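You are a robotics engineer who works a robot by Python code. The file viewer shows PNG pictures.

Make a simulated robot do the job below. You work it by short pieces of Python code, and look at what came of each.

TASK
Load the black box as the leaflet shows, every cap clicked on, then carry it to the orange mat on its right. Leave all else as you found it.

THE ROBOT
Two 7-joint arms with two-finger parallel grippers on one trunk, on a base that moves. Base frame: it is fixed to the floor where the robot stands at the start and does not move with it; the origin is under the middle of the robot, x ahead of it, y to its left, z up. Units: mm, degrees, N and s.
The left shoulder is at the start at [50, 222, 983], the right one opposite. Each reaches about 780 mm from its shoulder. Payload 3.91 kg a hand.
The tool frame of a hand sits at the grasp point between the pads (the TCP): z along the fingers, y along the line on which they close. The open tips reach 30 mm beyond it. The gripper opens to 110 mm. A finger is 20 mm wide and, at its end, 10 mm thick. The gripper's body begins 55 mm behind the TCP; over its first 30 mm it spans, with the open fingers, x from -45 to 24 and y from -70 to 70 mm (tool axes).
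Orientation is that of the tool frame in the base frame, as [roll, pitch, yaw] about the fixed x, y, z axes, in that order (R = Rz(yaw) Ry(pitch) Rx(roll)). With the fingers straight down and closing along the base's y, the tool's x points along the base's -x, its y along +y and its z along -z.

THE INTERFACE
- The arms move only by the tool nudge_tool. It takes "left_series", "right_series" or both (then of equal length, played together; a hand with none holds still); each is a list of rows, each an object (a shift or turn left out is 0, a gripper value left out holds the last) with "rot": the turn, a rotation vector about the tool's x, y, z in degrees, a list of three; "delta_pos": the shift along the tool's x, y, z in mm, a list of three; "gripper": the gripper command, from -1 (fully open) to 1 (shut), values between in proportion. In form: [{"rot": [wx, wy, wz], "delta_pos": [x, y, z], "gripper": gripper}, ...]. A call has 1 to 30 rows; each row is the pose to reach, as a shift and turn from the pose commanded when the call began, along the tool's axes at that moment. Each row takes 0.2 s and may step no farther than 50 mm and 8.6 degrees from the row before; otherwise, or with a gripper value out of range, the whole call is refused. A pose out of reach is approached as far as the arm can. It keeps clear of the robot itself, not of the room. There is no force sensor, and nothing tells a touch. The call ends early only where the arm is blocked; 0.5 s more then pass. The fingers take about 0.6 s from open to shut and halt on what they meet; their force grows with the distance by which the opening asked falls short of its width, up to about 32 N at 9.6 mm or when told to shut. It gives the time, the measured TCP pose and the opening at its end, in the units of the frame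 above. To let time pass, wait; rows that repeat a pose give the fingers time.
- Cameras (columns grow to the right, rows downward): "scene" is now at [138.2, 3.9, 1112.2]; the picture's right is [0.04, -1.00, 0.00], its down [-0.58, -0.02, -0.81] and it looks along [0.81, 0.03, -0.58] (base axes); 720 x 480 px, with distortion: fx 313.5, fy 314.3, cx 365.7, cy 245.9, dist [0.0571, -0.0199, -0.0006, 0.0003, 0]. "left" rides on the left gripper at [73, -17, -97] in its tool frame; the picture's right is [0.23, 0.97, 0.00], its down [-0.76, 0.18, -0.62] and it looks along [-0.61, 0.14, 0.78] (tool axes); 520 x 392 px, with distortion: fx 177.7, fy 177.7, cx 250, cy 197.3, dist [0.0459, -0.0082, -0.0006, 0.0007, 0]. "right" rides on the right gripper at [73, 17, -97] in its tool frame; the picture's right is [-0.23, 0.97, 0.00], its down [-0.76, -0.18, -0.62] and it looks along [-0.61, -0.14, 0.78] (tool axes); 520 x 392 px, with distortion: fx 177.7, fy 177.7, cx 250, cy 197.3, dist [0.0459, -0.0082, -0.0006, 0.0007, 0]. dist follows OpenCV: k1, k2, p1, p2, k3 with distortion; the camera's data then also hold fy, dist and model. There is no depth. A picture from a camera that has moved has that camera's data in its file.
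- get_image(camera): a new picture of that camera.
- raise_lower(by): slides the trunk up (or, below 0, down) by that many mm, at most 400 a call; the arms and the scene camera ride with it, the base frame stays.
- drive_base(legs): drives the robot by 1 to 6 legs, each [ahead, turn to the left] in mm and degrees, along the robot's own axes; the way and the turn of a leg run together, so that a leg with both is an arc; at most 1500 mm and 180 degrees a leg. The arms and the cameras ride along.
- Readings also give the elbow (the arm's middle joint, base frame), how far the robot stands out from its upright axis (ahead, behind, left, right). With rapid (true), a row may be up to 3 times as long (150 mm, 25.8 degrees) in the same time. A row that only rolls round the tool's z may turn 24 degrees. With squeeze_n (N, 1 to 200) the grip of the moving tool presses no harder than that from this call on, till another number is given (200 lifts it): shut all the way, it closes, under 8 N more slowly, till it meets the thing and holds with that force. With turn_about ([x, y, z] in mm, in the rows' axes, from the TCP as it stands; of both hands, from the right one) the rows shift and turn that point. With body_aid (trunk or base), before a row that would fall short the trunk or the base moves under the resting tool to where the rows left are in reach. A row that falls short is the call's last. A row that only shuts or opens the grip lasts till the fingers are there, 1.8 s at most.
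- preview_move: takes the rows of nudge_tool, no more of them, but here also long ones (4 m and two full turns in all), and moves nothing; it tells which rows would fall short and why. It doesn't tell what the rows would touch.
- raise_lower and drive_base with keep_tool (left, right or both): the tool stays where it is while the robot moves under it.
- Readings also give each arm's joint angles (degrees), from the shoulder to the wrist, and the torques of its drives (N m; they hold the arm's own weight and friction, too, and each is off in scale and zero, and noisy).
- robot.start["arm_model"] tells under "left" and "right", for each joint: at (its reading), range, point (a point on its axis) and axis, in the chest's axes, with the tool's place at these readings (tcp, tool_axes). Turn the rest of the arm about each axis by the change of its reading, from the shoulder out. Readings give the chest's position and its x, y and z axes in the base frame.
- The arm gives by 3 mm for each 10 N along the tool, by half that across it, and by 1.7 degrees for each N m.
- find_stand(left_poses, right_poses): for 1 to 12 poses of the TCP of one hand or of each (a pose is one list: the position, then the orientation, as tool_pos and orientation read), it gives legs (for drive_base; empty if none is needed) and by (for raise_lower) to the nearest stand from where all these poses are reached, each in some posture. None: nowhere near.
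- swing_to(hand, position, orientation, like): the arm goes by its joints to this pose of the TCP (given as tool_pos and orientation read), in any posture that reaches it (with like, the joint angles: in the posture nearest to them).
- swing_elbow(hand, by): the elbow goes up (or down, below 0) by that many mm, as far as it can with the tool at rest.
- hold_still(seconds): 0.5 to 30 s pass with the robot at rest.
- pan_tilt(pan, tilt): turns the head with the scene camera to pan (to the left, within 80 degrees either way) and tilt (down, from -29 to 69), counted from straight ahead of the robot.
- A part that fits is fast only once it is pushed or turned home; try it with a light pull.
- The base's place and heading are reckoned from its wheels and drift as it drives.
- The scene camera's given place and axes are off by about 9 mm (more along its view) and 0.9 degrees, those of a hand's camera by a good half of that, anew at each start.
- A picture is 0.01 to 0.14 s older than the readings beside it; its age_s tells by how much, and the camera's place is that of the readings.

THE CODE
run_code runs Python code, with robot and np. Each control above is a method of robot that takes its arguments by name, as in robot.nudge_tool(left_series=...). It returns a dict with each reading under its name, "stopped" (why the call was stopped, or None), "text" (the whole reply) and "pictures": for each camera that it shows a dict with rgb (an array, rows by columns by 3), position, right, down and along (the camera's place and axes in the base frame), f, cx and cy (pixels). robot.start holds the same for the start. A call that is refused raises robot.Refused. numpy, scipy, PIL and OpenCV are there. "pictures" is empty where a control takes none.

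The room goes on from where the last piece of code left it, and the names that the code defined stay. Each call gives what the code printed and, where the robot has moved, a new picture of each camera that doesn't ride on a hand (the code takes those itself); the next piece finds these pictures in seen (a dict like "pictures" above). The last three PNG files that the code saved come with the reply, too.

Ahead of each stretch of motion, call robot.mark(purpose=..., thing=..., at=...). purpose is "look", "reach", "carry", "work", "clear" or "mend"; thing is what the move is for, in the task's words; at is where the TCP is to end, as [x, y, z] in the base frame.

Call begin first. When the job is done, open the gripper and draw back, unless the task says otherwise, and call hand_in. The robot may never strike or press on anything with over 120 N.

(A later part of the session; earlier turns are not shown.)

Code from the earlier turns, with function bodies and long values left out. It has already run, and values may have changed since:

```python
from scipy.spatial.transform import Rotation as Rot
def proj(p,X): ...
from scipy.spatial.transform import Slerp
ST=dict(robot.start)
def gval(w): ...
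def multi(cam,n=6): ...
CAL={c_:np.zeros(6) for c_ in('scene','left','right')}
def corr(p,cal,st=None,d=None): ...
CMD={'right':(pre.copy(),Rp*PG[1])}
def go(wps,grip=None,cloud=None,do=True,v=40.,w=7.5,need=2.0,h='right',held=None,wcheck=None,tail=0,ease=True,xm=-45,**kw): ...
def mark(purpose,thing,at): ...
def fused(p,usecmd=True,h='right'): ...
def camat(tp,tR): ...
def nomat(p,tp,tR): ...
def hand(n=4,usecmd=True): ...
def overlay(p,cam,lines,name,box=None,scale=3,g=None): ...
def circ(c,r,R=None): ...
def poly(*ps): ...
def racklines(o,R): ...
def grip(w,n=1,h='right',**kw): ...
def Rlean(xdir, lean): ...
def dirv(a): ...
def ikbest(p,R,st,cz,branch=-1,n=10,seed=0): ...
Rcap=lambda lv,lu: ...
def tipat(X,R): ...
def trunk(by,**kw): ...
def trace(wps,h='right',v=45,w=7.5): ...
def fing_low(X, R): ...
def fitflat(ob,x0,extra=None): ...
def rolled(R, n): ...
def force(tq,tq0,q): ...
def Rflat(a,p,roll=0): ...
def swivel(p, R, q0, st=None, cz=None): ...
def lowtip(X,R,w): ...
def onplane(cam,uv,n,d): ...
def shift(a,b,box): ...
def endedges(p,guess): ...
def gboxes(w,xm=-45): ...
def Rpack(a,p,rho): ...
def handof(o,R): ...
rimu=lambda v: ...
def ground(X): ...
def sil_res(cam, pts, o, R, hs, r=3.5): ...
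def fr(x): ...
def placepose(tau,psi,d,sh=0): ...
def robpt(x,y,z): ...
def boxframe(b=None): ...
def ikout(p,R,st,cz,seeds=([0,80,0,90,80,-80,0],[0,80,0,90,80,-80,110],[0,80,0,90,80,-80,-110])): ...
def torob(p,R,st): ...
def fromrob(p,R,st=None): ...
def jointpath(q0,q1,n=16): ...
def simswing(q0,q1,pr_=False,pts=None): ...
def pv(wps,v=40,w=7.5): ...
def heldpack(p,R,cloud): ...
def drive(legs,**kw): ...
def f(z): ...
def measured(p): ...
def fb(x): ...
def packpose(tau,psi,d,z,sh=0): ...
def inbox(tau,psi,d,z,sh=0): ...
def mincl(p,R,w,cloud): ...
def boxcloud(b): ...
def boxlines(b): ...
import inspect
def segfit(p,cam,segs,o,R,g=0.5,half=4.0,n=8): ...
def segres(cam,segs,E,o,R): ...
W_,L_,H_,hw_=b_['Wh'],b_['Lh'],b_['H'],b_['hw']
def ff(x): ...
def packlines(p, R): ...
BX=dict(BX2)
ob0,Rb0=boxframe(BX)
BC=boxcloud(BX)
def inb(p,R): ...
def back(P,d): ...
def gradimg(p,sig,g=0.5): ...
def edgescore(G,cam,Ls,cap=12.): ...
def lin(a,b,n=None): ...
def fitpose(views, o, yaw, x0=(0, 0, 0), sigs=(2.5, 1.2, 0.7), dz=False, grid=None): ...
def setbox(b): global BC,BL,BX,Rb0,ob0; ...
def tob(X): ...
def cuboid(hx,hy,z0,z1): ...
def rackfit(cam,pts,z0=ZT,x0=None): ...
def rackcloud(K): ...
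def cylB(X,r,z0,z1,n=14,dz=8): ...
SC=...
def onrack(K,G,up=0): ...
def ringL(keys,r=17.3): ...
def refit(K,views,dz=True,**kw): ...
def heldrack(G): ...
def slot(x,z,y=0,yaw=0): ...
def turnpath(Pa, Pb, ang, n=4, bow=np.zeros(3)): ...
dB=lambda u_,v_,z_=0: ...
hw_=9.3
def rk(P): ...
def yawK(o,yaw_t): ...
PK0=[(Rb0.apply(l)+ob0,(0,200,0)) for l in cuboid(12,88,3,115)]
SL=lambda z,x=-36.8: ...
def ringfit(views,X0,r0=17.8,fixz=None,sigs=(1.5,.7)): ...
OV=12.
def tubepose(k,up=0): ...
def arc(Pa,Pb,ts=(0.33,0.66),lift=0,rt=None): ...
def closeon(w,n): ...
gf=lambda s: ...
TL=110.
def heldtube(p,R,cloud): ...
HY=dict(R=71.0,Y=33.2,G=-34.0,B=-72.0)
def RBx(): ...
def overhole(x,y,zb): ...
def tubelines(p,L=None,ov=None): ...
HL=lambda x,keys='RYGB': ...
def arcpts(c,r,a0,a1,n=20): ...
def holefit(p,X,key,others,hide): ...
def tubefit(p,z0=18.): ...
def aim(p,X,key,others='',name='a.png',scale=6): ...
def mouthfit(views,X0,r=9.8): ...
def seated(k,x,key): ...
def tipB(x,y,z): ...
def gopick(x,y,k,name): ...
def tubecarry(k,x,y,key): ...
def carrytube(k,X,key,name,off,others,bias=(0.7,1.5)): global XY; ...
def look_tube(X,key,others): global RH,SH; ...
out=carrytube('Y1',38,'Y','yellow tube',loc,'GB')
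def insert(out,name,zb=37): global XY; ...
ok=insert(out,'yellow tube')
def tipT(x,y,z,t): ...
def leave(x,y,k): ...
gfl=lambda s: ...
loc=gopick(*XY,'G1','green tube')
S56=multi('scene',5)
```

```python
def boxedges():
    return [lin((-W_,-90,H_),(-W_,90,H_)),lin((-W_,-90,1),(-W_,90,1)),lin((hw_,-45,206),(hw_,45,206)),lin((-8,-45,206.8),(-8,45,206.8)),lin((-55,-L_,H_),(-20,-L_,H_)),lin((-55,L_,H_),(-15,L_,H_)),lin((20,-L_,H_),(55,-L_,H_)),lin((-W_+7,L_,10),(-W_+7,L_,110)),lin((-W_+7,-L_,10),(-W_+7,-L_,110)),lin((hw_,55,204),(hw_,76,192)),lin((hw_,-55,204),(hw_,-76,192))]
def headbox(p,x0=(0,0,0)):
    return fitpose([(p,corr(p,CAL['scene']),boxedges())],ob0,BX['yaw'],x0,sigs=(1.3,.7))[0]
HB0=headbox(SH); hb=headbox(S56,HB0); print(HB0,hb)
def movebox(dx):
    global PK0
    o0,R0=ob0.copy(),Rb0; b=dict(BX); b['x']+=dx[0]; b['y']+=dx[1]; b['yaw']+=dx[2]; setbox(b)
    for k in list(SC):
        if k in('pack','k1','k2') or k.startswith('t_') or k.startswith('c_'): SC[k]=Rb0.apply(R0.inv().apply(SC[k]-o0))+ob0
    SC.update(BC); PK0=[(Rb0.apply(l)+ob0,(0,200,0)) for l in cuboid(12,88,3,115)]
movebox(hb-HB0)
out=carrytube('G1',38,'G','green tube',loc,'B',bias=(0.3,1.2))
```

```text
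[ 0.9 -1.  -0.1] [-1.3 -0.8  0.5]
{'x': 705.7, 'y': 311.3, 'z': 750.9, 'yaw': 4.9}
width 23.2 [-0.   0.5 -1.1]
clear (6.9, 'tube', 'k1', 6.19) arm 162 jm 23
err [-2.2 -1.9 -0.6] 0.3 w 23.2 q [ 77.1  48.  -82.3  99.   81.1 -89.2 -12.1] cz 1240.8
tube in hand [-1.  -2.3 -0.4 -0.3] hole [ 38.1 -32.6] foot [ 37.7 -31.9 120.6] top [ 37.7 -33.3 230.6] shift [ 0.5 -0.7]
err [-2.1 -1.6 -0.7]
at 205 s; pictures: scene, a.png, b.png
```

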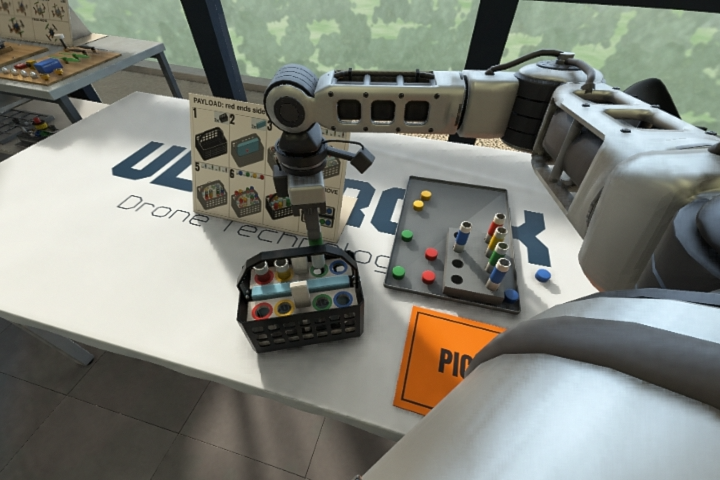

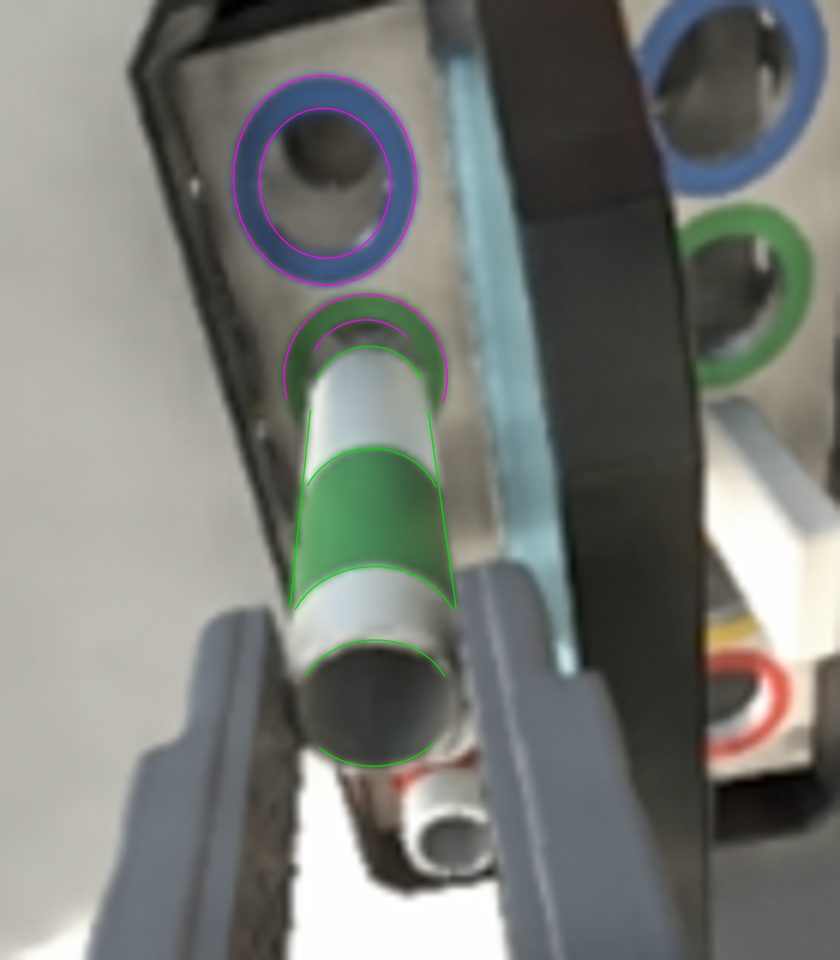

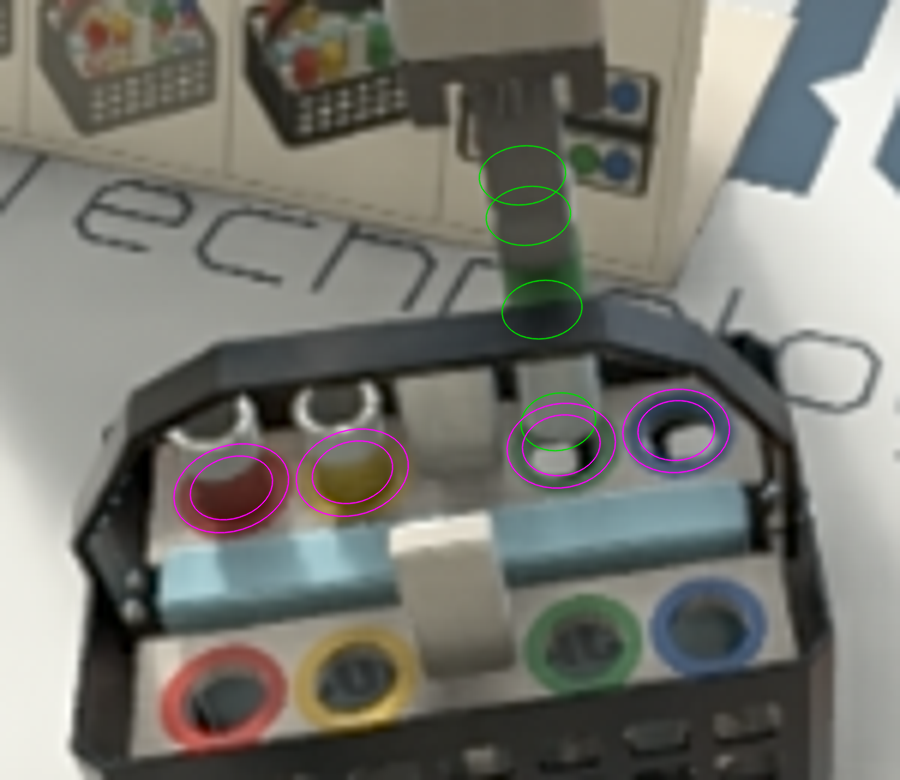

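```python
src=inspect.getsource(insert).replace('grip(27.6)','grip(ST["right_width"]+3.4)'); exec(src)
out[0][0]+=0.3
ok=insert(out,'green tube',41); print(ok)
S57=multi('scene',4); print(headbox(S57,HB0)-HB0)
```

```text
clear (4.1, 'fin+', 'handle', 2.6) arm 100 jm 27
err [-1.1 -1.  -0.4] 0.2 w 23.2 q [ 70.7  45.2 -87.5  93.4  75.6 -80.  -13.4] cz 1239.2
err [-1.6 -0.2 -0.4] mouth moved px [-0.5 -0.1]
width 26.2
True
[-3.6 -1.1 -1. ]
at 209 s; pictures: scene, a.png
```

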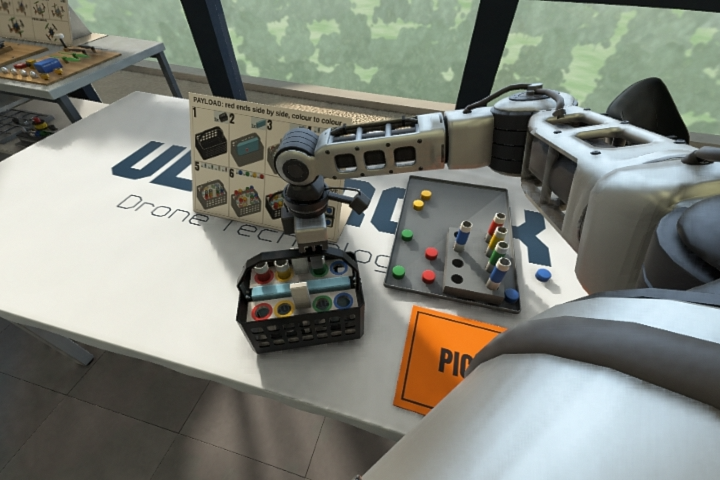

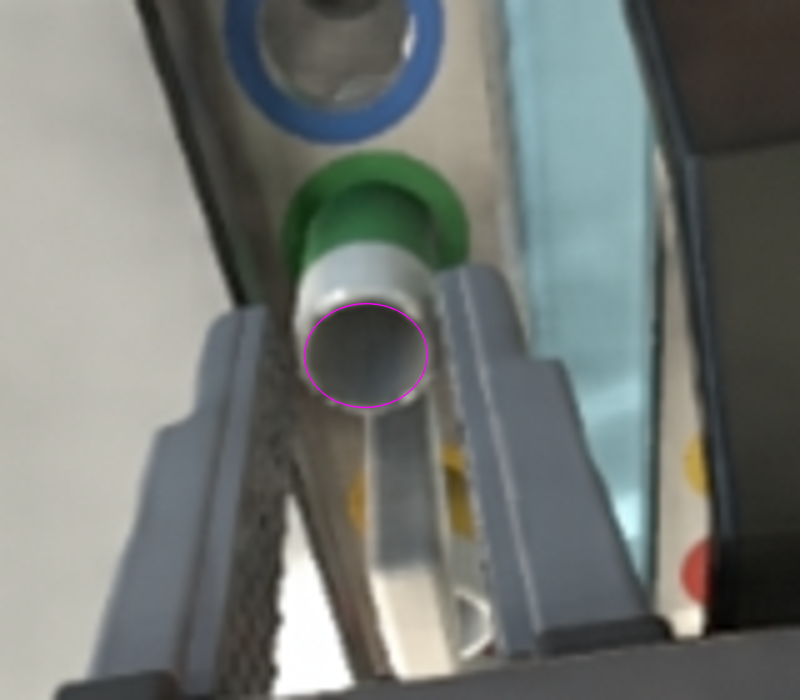

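```python
R57=hand(4)
overlay(R57,R57['cam'],boxlines(BX)+HL(38),'a.png',box=(130,0,440,270),scale=3.6,g=(0.7,))
overlay(S57,corr(S57,CAL['scene']),boxlines(BX)+HL(38)+HL(-38),'b.png',box=(215,215,385,365),scale=6,g=(0.7,))
```

```text
at 209 s; pictures: a.png, b.png
```

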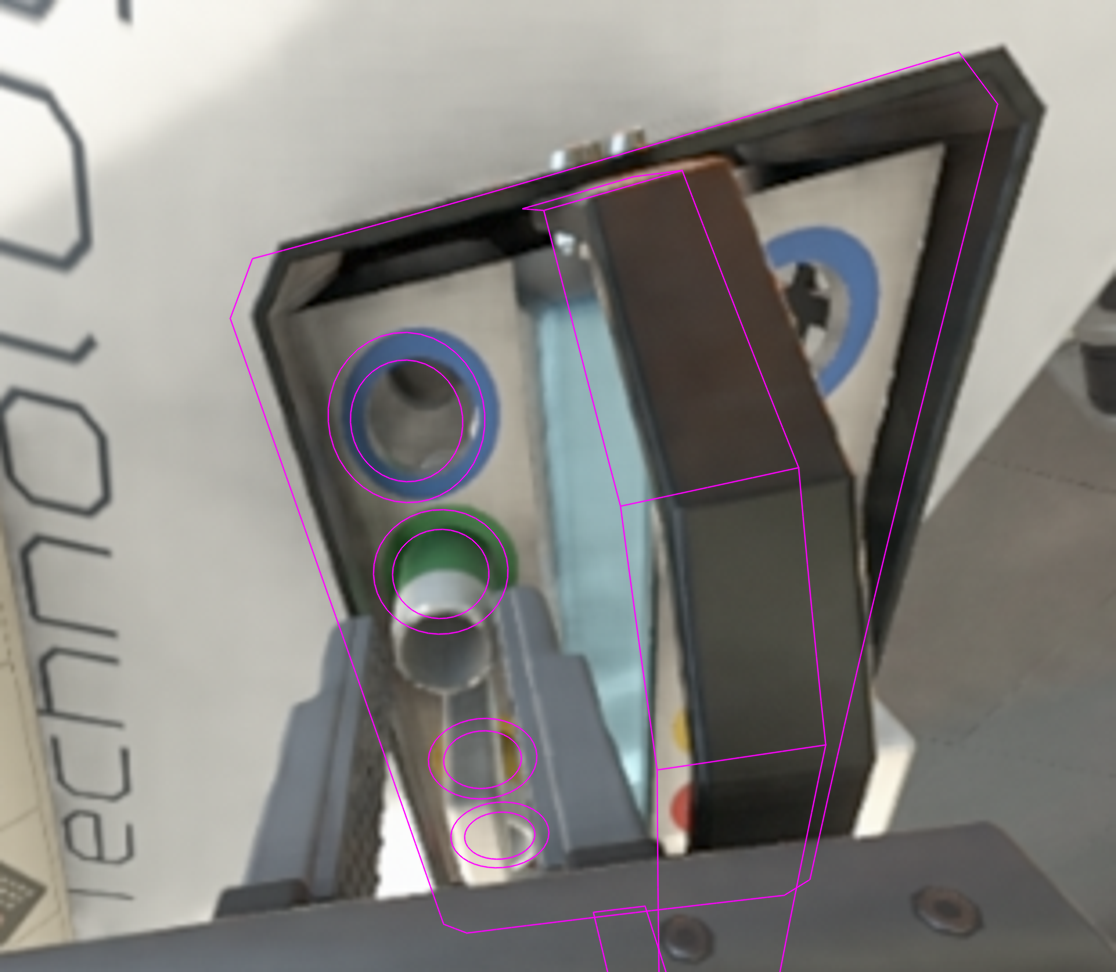

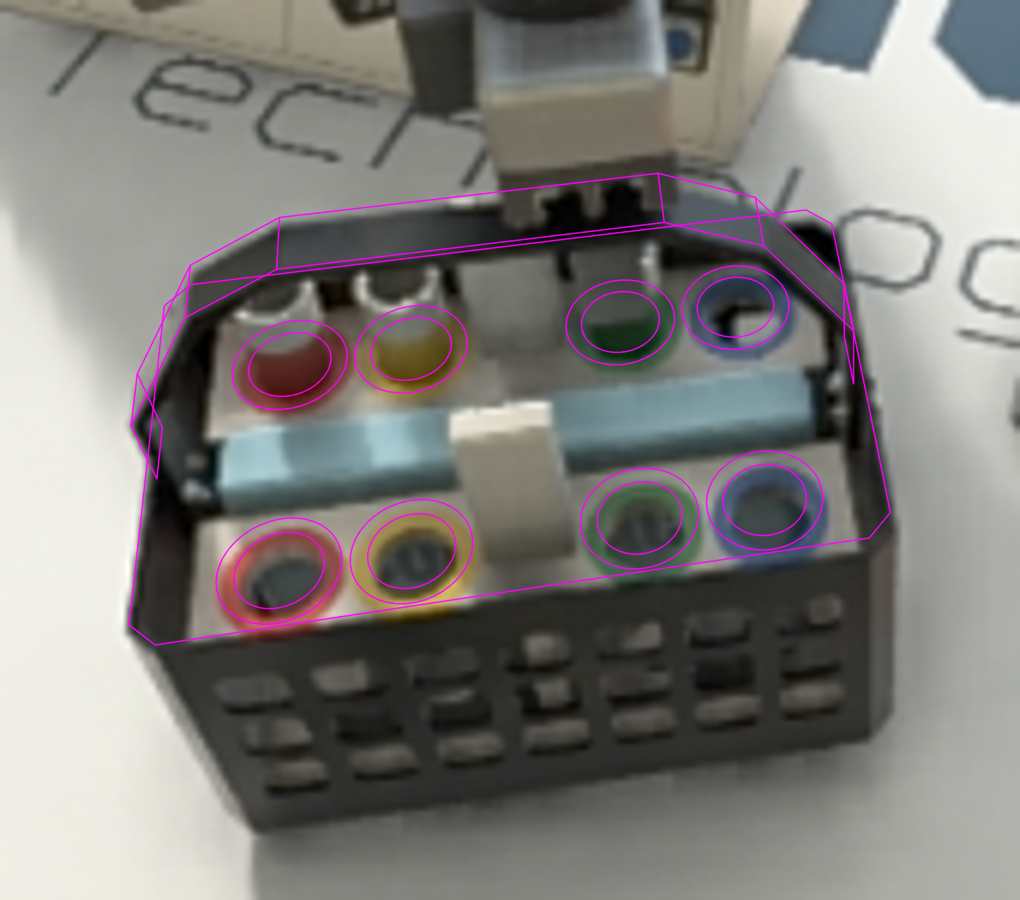

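```python
tipw=CMD['right'][0]+CMD['right'][1].apply([0,0,30])
movebox(headbox(S57,HB0)-HB0); XY=tob(tipw)[:2]; print(XY)
seated('G1',XY[0]-0.5,'G')
gfl=lambda s:27 if s<4.2 else 37
def gfl(s): return None if s<4.2 else 37
loc=gopick(*XY,'B1','blue tube')
S58=multi('scene',6); hb=headbox(S58,HB0)-HB0; print(hb); movebox(hb)
overlay(S58,corr(S58,CAL['scene']),boxlines(BX)+HL(38)+HL(-38),'b.png',box=(215,215,385,365),scale=6,g=(0.8,))
```

```text
{'x': 702.1, 'y': 310.3, 'z': 750.9, 'yaw': 3.9}
[ 43.3 -31.8]
clear (0.4, 'tip+', 't_G1', 0.9) arm 103 jm 30
err [ 0.7 -0.9 -1.3] 0.5 w 37.4 q [ 56.2  79.8 -83.   75.7  91.2 -63.1 -44.4] cz 1239.2
mouth in tool [-1.3  0.  17.2]
[0.1 0.2 0.1]
{'x': 702.2, 'y': 310.5, 'z': 750.9, 'yaw': 4.0}
at 212 s; pictures: scene, c.png, b.png
```

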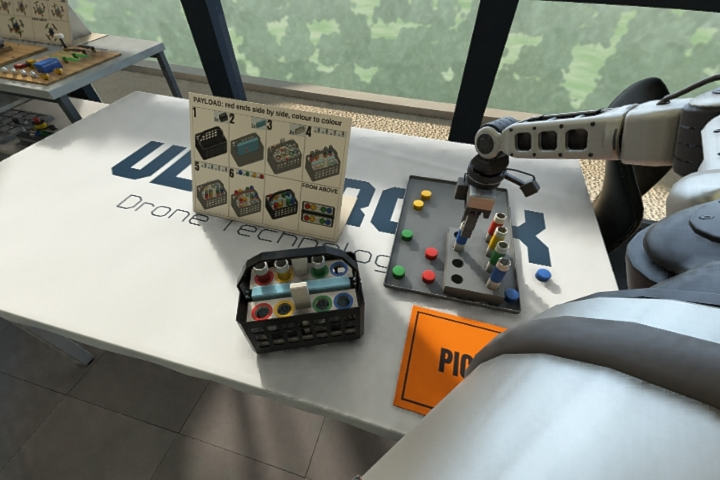

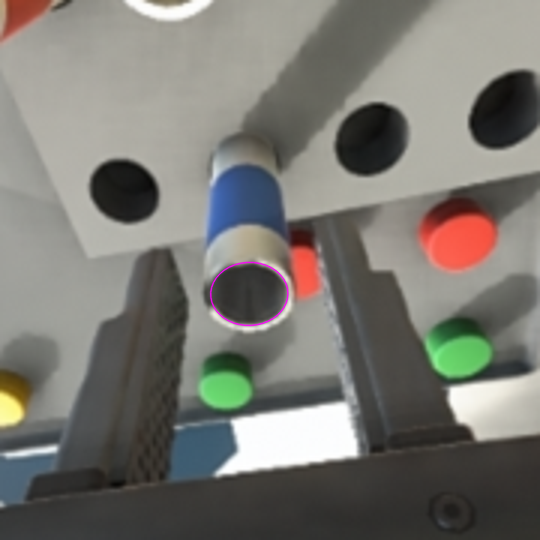

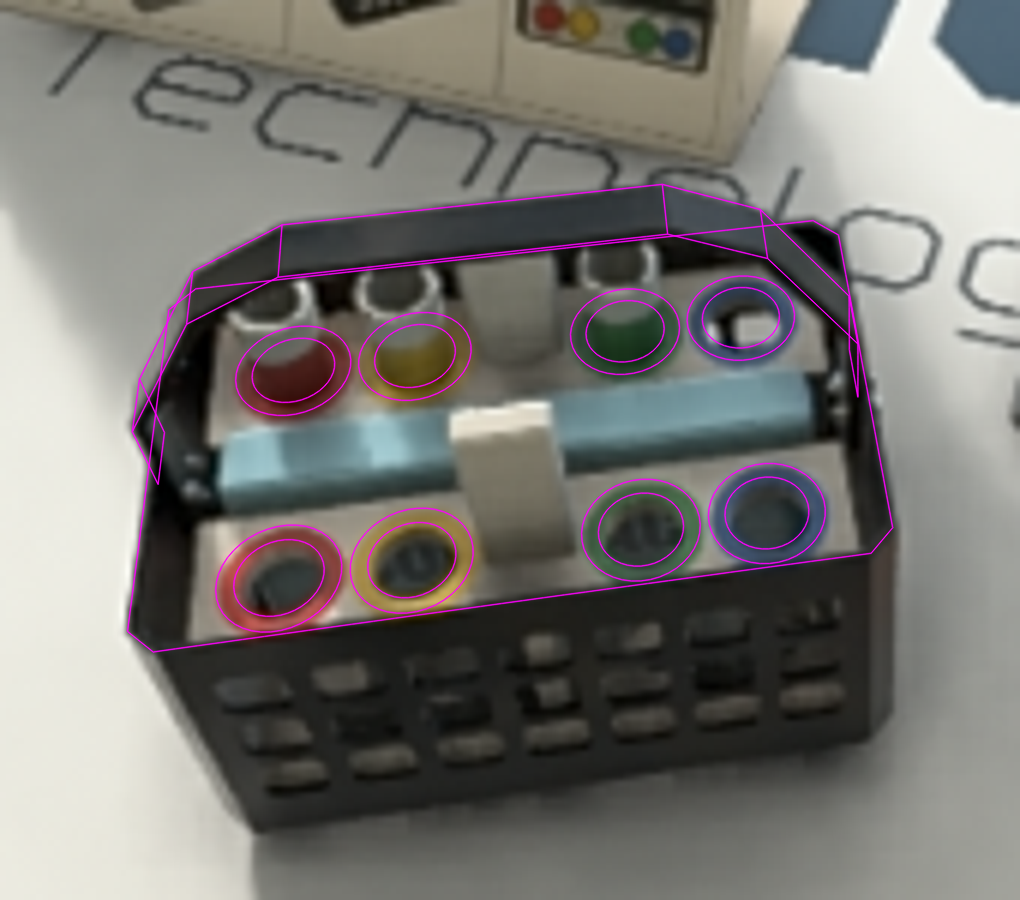

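```python
seated('G1',38,'G')
src=src.replace('''grip(ST["right_width"]+3.4)''','release(np.sign(XY[0]))'); exec(src)
def release(sg,w=28.0,dx=1.5,t=1.0):
    global XY
    p0,R0=CMD['right']; tip=p0+R0.apply([0,0,30]); R1=Rot.from_rotvec(Rb0.apply([0,np.radians(sg*t),0]))*R0
    go([tipat(tip+Rb0.apply([sg*dx,0,0]),R1)],grip=w,tail=1); XY=XY+[sg*dx,0]
out=carrytube('B1',38,'B','blue tube',loc,'',bias=(0.8,1.0))
```

```text
width 23.4 [ 0.6 -1.4 -1.2]
clear (11.1, 'tube', 'rim', 7.0) arm 168 jm 21
err [-2.1 -0.5  0.1] 0.2 w 23.4 q [ 71.4  54.5 -75.3 104.1  79.6 -92.1 -13.7] cz 1239.7
tube in hand [-2.2 -2.6 -0.4 -0.4] hole [ 38.3 -70.6] foot [ 38.3 -69.8 121.4] top [ 38.4 -70.1 231.4] shift [-0.  -0.8]
err [-1.9 -0.   0.8]
at 217 s; pictures: scene, a.png, b.png
```

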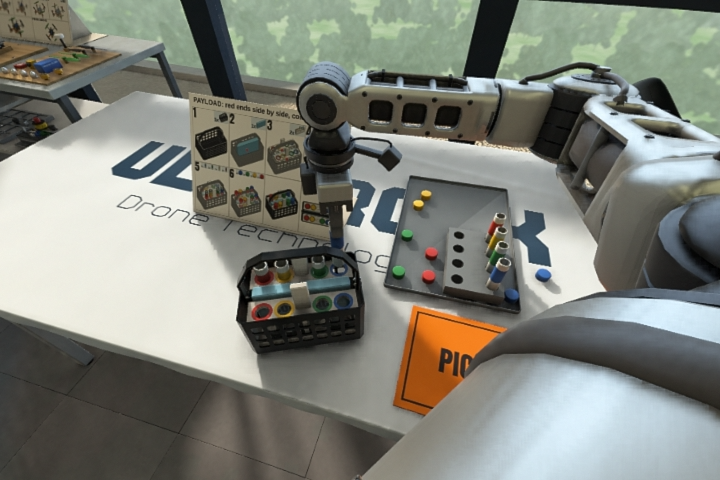

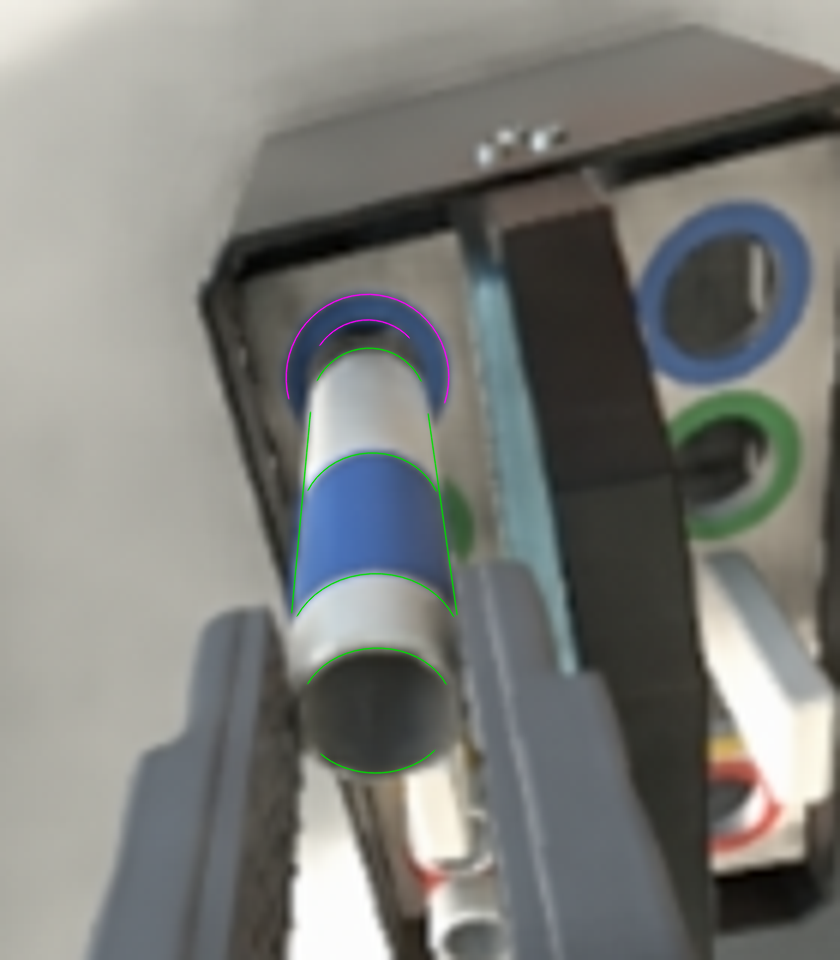

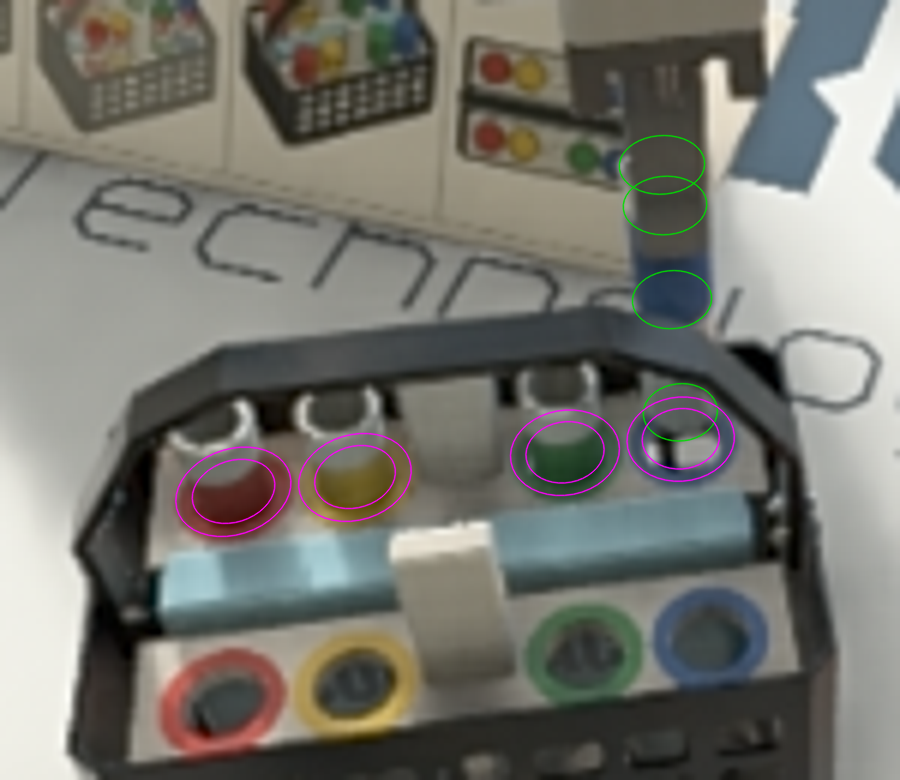

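```python
ok=insert(out,'blue tube',38); print(ok)
if ok:
    seated('B1',38,'B')
    loc=gopick(*XY,'R2','red tube')
    S58=multi('scene',6); hb=headbox(S58,HB0)-HB0; print(hb); movebox(hb)
    overlay(S58,corr(S58,CAL['scene']),boxlines(BX)+HL(38)+HL(-38),'b.png',box=(215,215,385,365),scale=6,g=(0.8,))
```

```text
clear (3.7, 'fin+', 'handle', 3.08) arm 99 jm 25
err [-0.2 -1.4 -1.2] 0.2 w 23.4 q [ 62.8  52.1 -78.8  98.6  72.2 -82.2 -15.6] cz 1239.7
err [-0.7 -0.  -0.5] mouth moved px [-0.6 -0.1]
err [-0.9  0.5 -0.1] 0.1 w 29.8 q [ 62.8  52.  -78.5  97.8  73.1 -82.3 -16.5] cz 1239.7
True
clear (0.3, 'tip+', 't_B1', 0.96) arm 101 jm 28
err [-0.8 -0.9 -0.6] 0.3 w 37.1 q [ 51.6  79.7 -79.6  58.4  99.6 -63.1 -63.8] cz 1240.2
mouth in tool [-0.6  0.5 18. ]
[-1.9 -0.7 -1. ]
{'x': 700.2, 'y': 309.8, 'z': 750.9, 'yaw': 3.1}
at 224 s; pictures: scene, a.png, c.png, b.png
```

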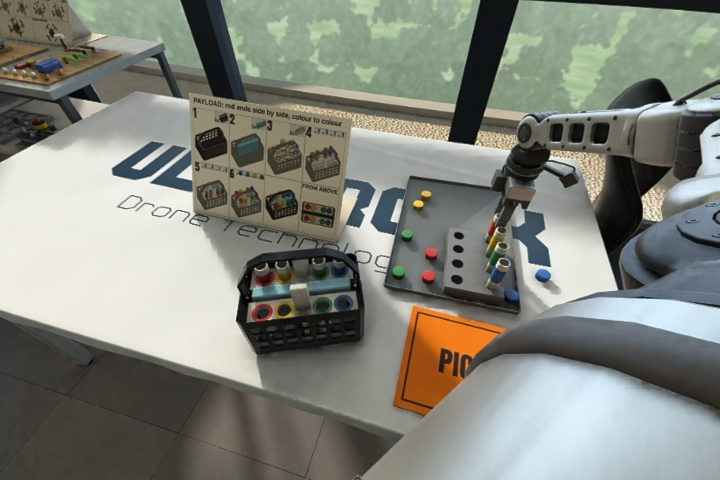

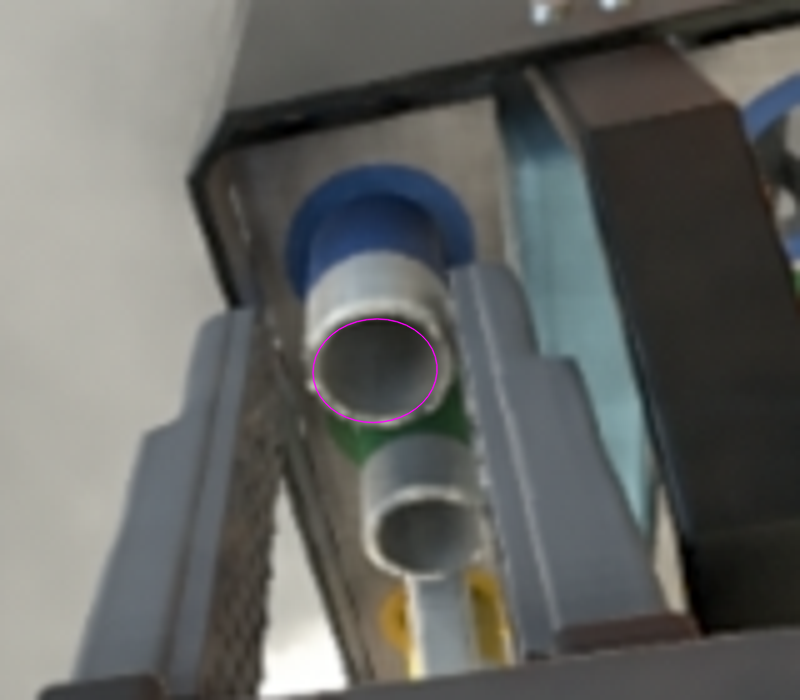

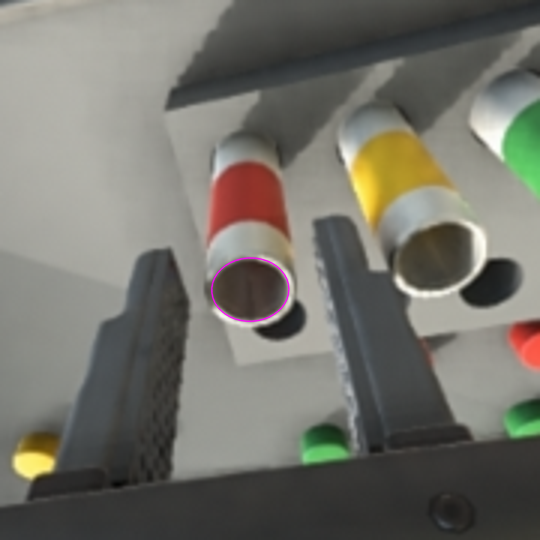

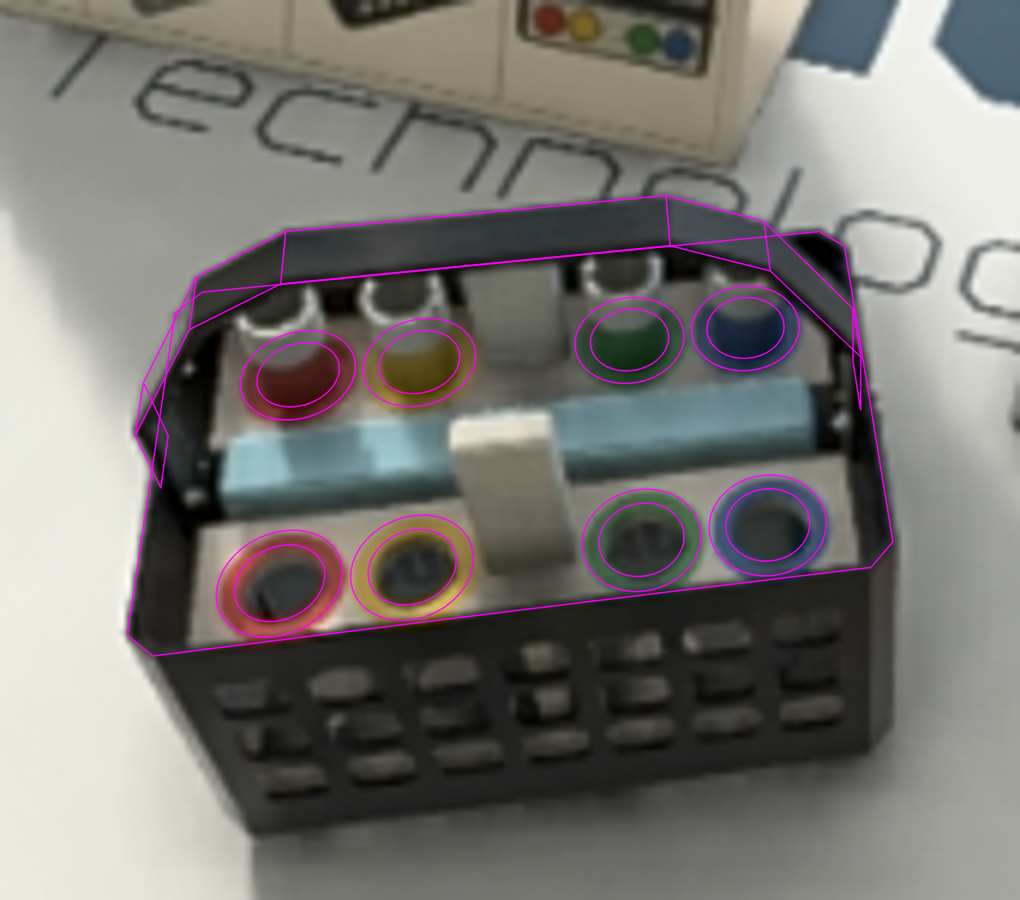

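```python
def rows_of(p0,R0,pl,grip=None):
    rows=[]; last=None
    for i,(p,R,s) in enumerate(pl):
        row={'delta_pos':[float(x) for x in R0.inv().apply(p-p0)],'rot':[float(x) for x in np.degrees((R0.inv()*R).as_rotvec())]}
        if grip is not None:
            g=grip(s) if callable(grip) else grip
            if g is not None and g!=last: row['gripper']=gval(g); last=g
        rows.append(row)
    return rows
src=src.replace('release(np.sign(XY[0]))','grip(27.8)').replace('(*P(zb),7)]','(P(zb)[0]+Rb0.apply([0.8*np.sign(hole[0]),0,0]),P(zb)[1],7)]'); exec(src)
out=carrytube('R2',-38,'R','red tube',loc,'YG',bias=(0.8,1.0))
```

```text
width 23.4 [-0.8 -0.9 -0.8]
clear (8.9, 'tube', 'Y2', 2.23) arm 162 jm 14
err [-1.8 -0.6 -1.2] 0.2 w 23.4 q [ 75.7  29.  -80.8  98.7  77.7 -93.9   7.7] cz 1238.1
tube in hand [-0.9 -2.4 -0.3  0.2] hole [-37.8  72.4] foot [-37.8  73.4 120.7] top [-37.4  71.8 230.7] shift [ 0.1 -1. ]
err [-1.2 -0.6 -0.4]
at 230 s; pictures: scene, a.png, b.png
```

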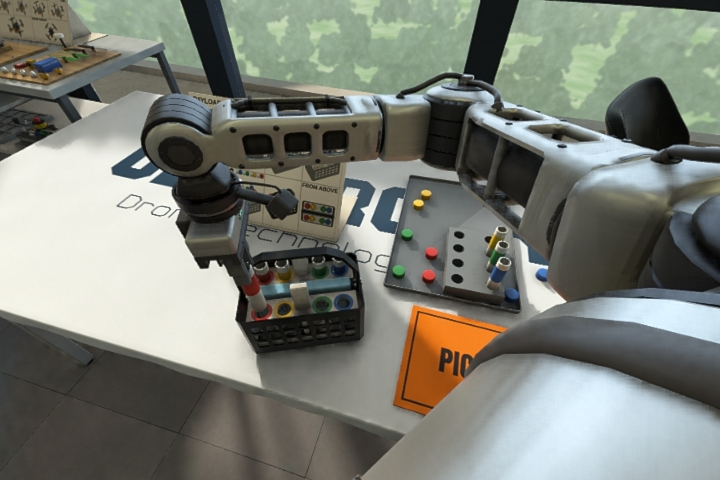

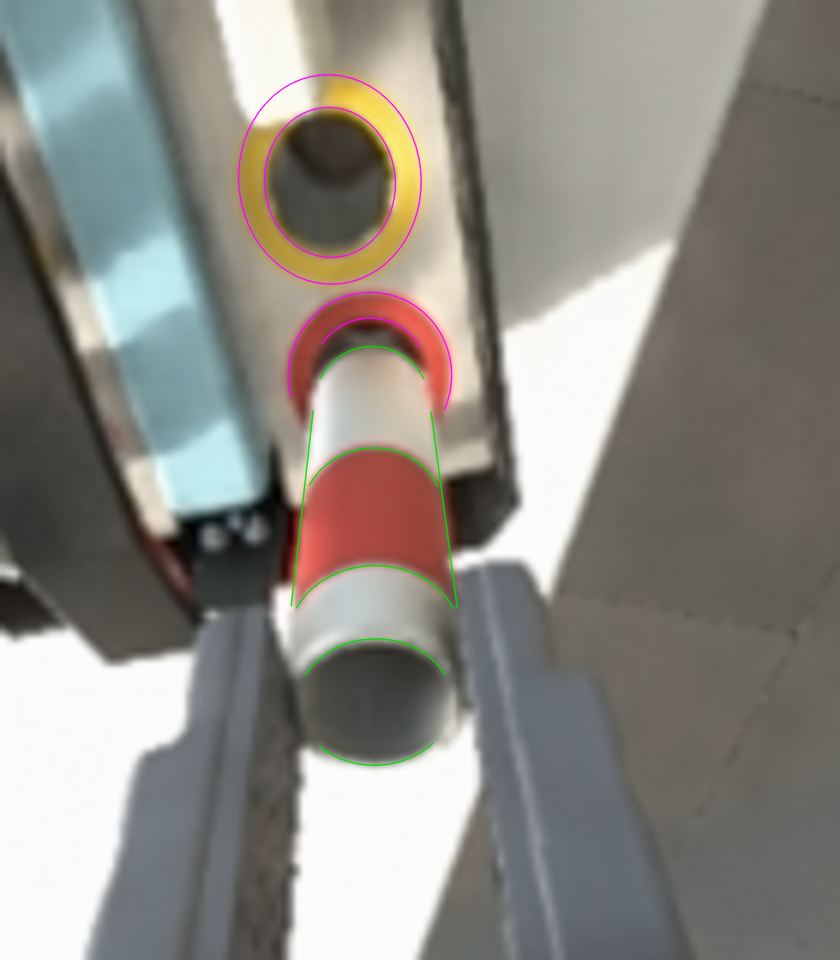

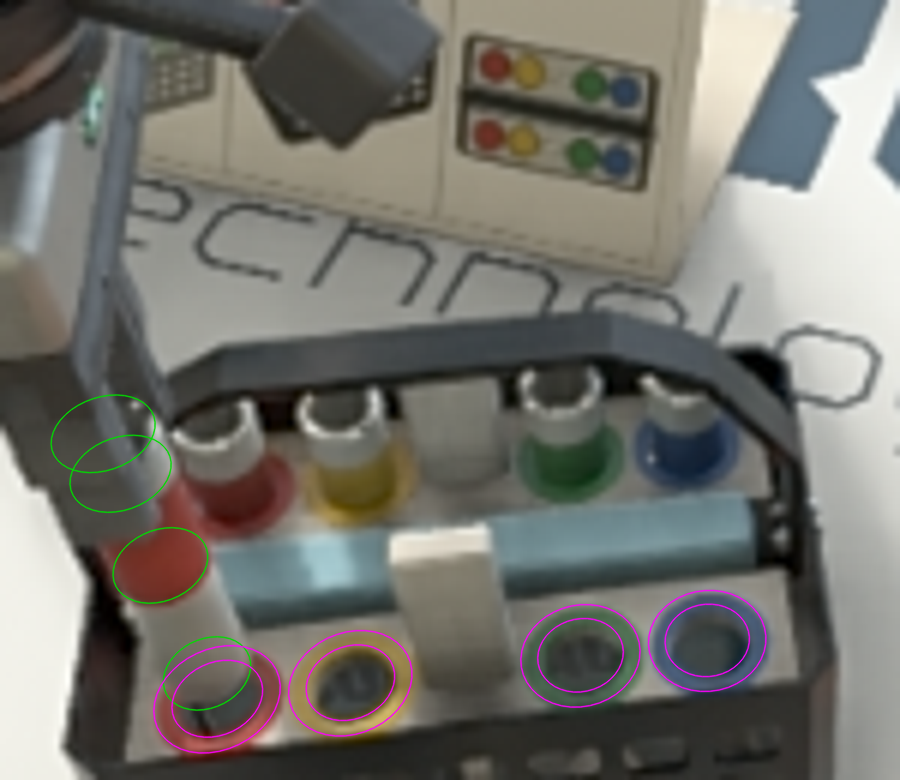

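```python
def after(k,x,key,nxt,name):
    global loc,S58
    seated(k,x,key); loc=gopick(*XY,nxt,name)
    S58=multi('scene',6); hb=headbox(S58,HB0)-HB0; print('box moved',hb); movebox(hb)
    overlay(S58,corr(S58,CAL['scene']),boxlines(BX),'b.png',box=(215,215,385,365),scale=5,g=(0.8,))
ok=insert(out,'red tube',38); print(ok)
if ok: after('R2',-38,'R','Y2','yellow tube')
```

```text
clear (2.3, 'fin-', 'handle', 2.7) arm 99 jm 23
err [-0.4 -2.  -0.6] 0.5 w 23.4 q [ 68.4  27.6 -86.3  93.4  70.4 -85.1   5.4] cz 1239.1
err [-0.7 -1.1 -0.5] mouth moved px [0.4 1.3]
width 29.7
True
clear (1.4, 'fin-', 'handle', 0.92) arm 100 jm 21
err [-0.5 -0.2 -1.2] 0.2 w 37.0 q [ 52.6  88.2 -85.3  76.2  97.3 -58.  -53.6] cz 1238.9
mouth in tool [-1.4  0.1 18. ]
box moved [ 3.7  1.  -1.8]
{'x': 703.9, 'y': 310.9, 'z': 750.9, 'yaw': 1.3}
at 238 s; pictures: scene, a.png, c.png, b.png
```

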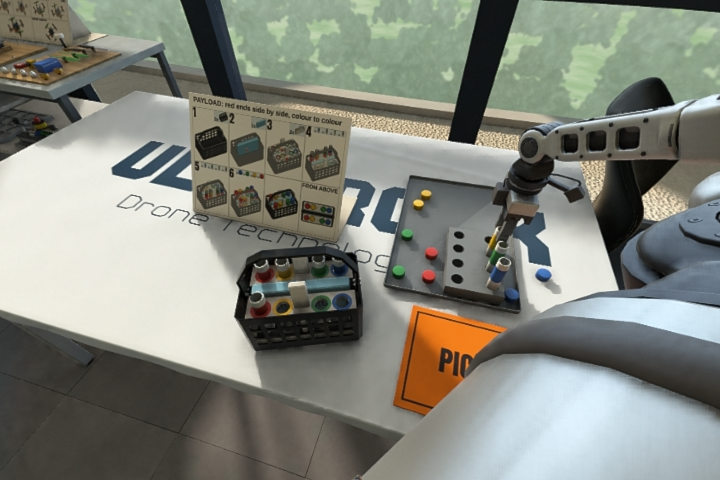

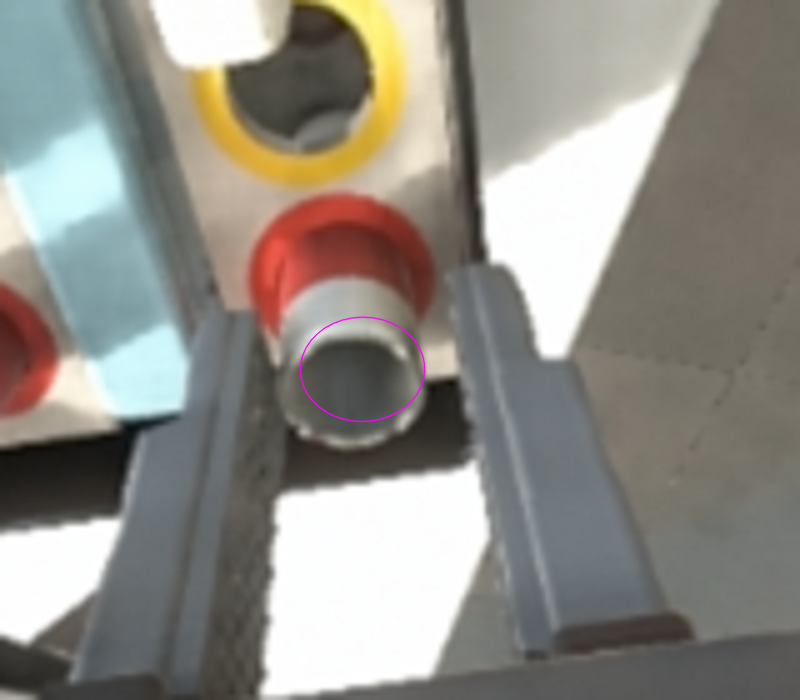

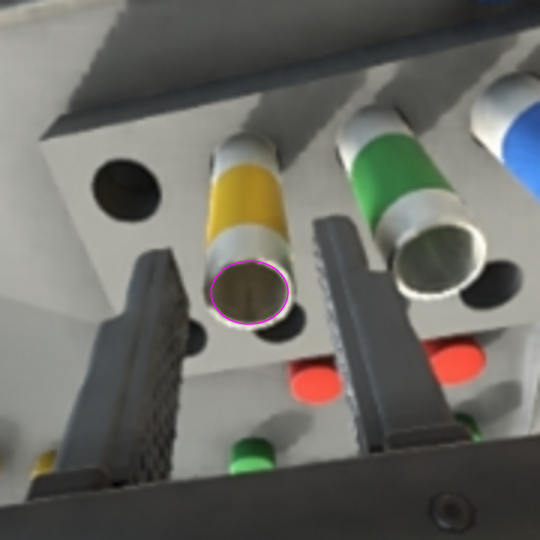

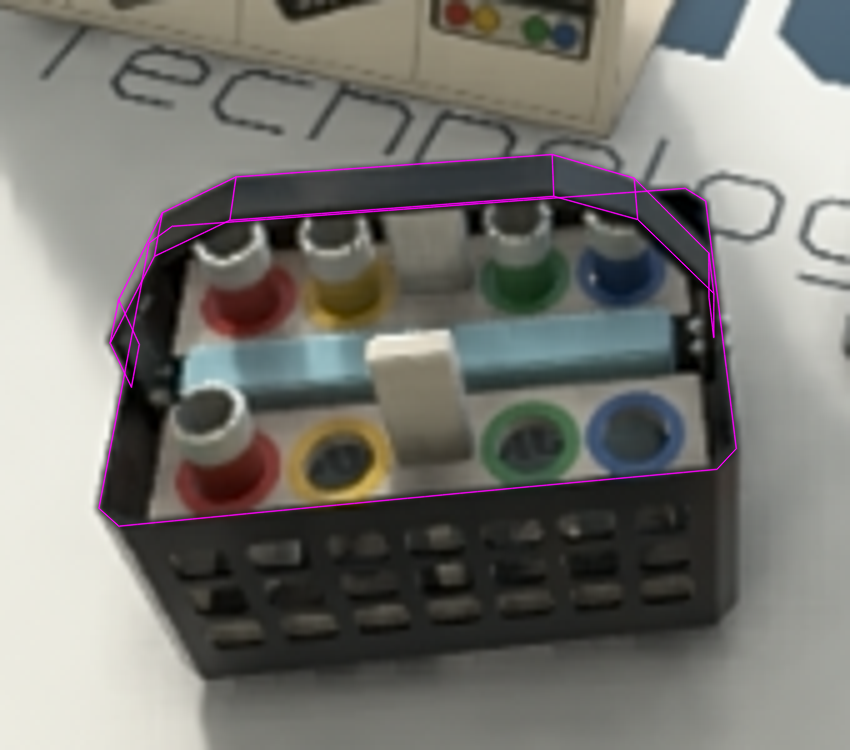

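```python
cs=corr(S58,CAL['scene'])
ML=lambda x,keys,z=143:[(circ(ob0+Rb0.apply([x,HY[k],z]),11),(0,220,0)) for k in keys]
overlay(S58,cs,ML(38,'RYGB')+ML(-38,'R')+[l for l in HL(-38)[1::2]]+[l for l in HL(38)[1::2]],'c.png',box=(235,245,365,325),scale=9,g=(0.8,))
out=carrytube('Y2',-38,'Y','yellow tube',loc,'GB',bias=(0.8,0.5))
```

```text
width 23.2 [-0.6 -0.1 -1.3]
clear (7.1, 'tube', 'k2', 6.11) arm 162 jm 13
err [-1.7 -0.8  0.3] 0.2 w 23.2 q [ 78.6  36.2 -77.7 105.7  82.5 -97.6   8.9] cz 1238.7
tube in hand [-1.7  0.7 -0.5  0.2] hole [-38.   34.8] foot [-38.2  31.3 160.3] top [-37.6  33.6 270.3] shift [0.2 3.6]
err [-2.1 -0.6  0.5]
at 244 s; pictures: scene, c.png, a.png, b.png
```

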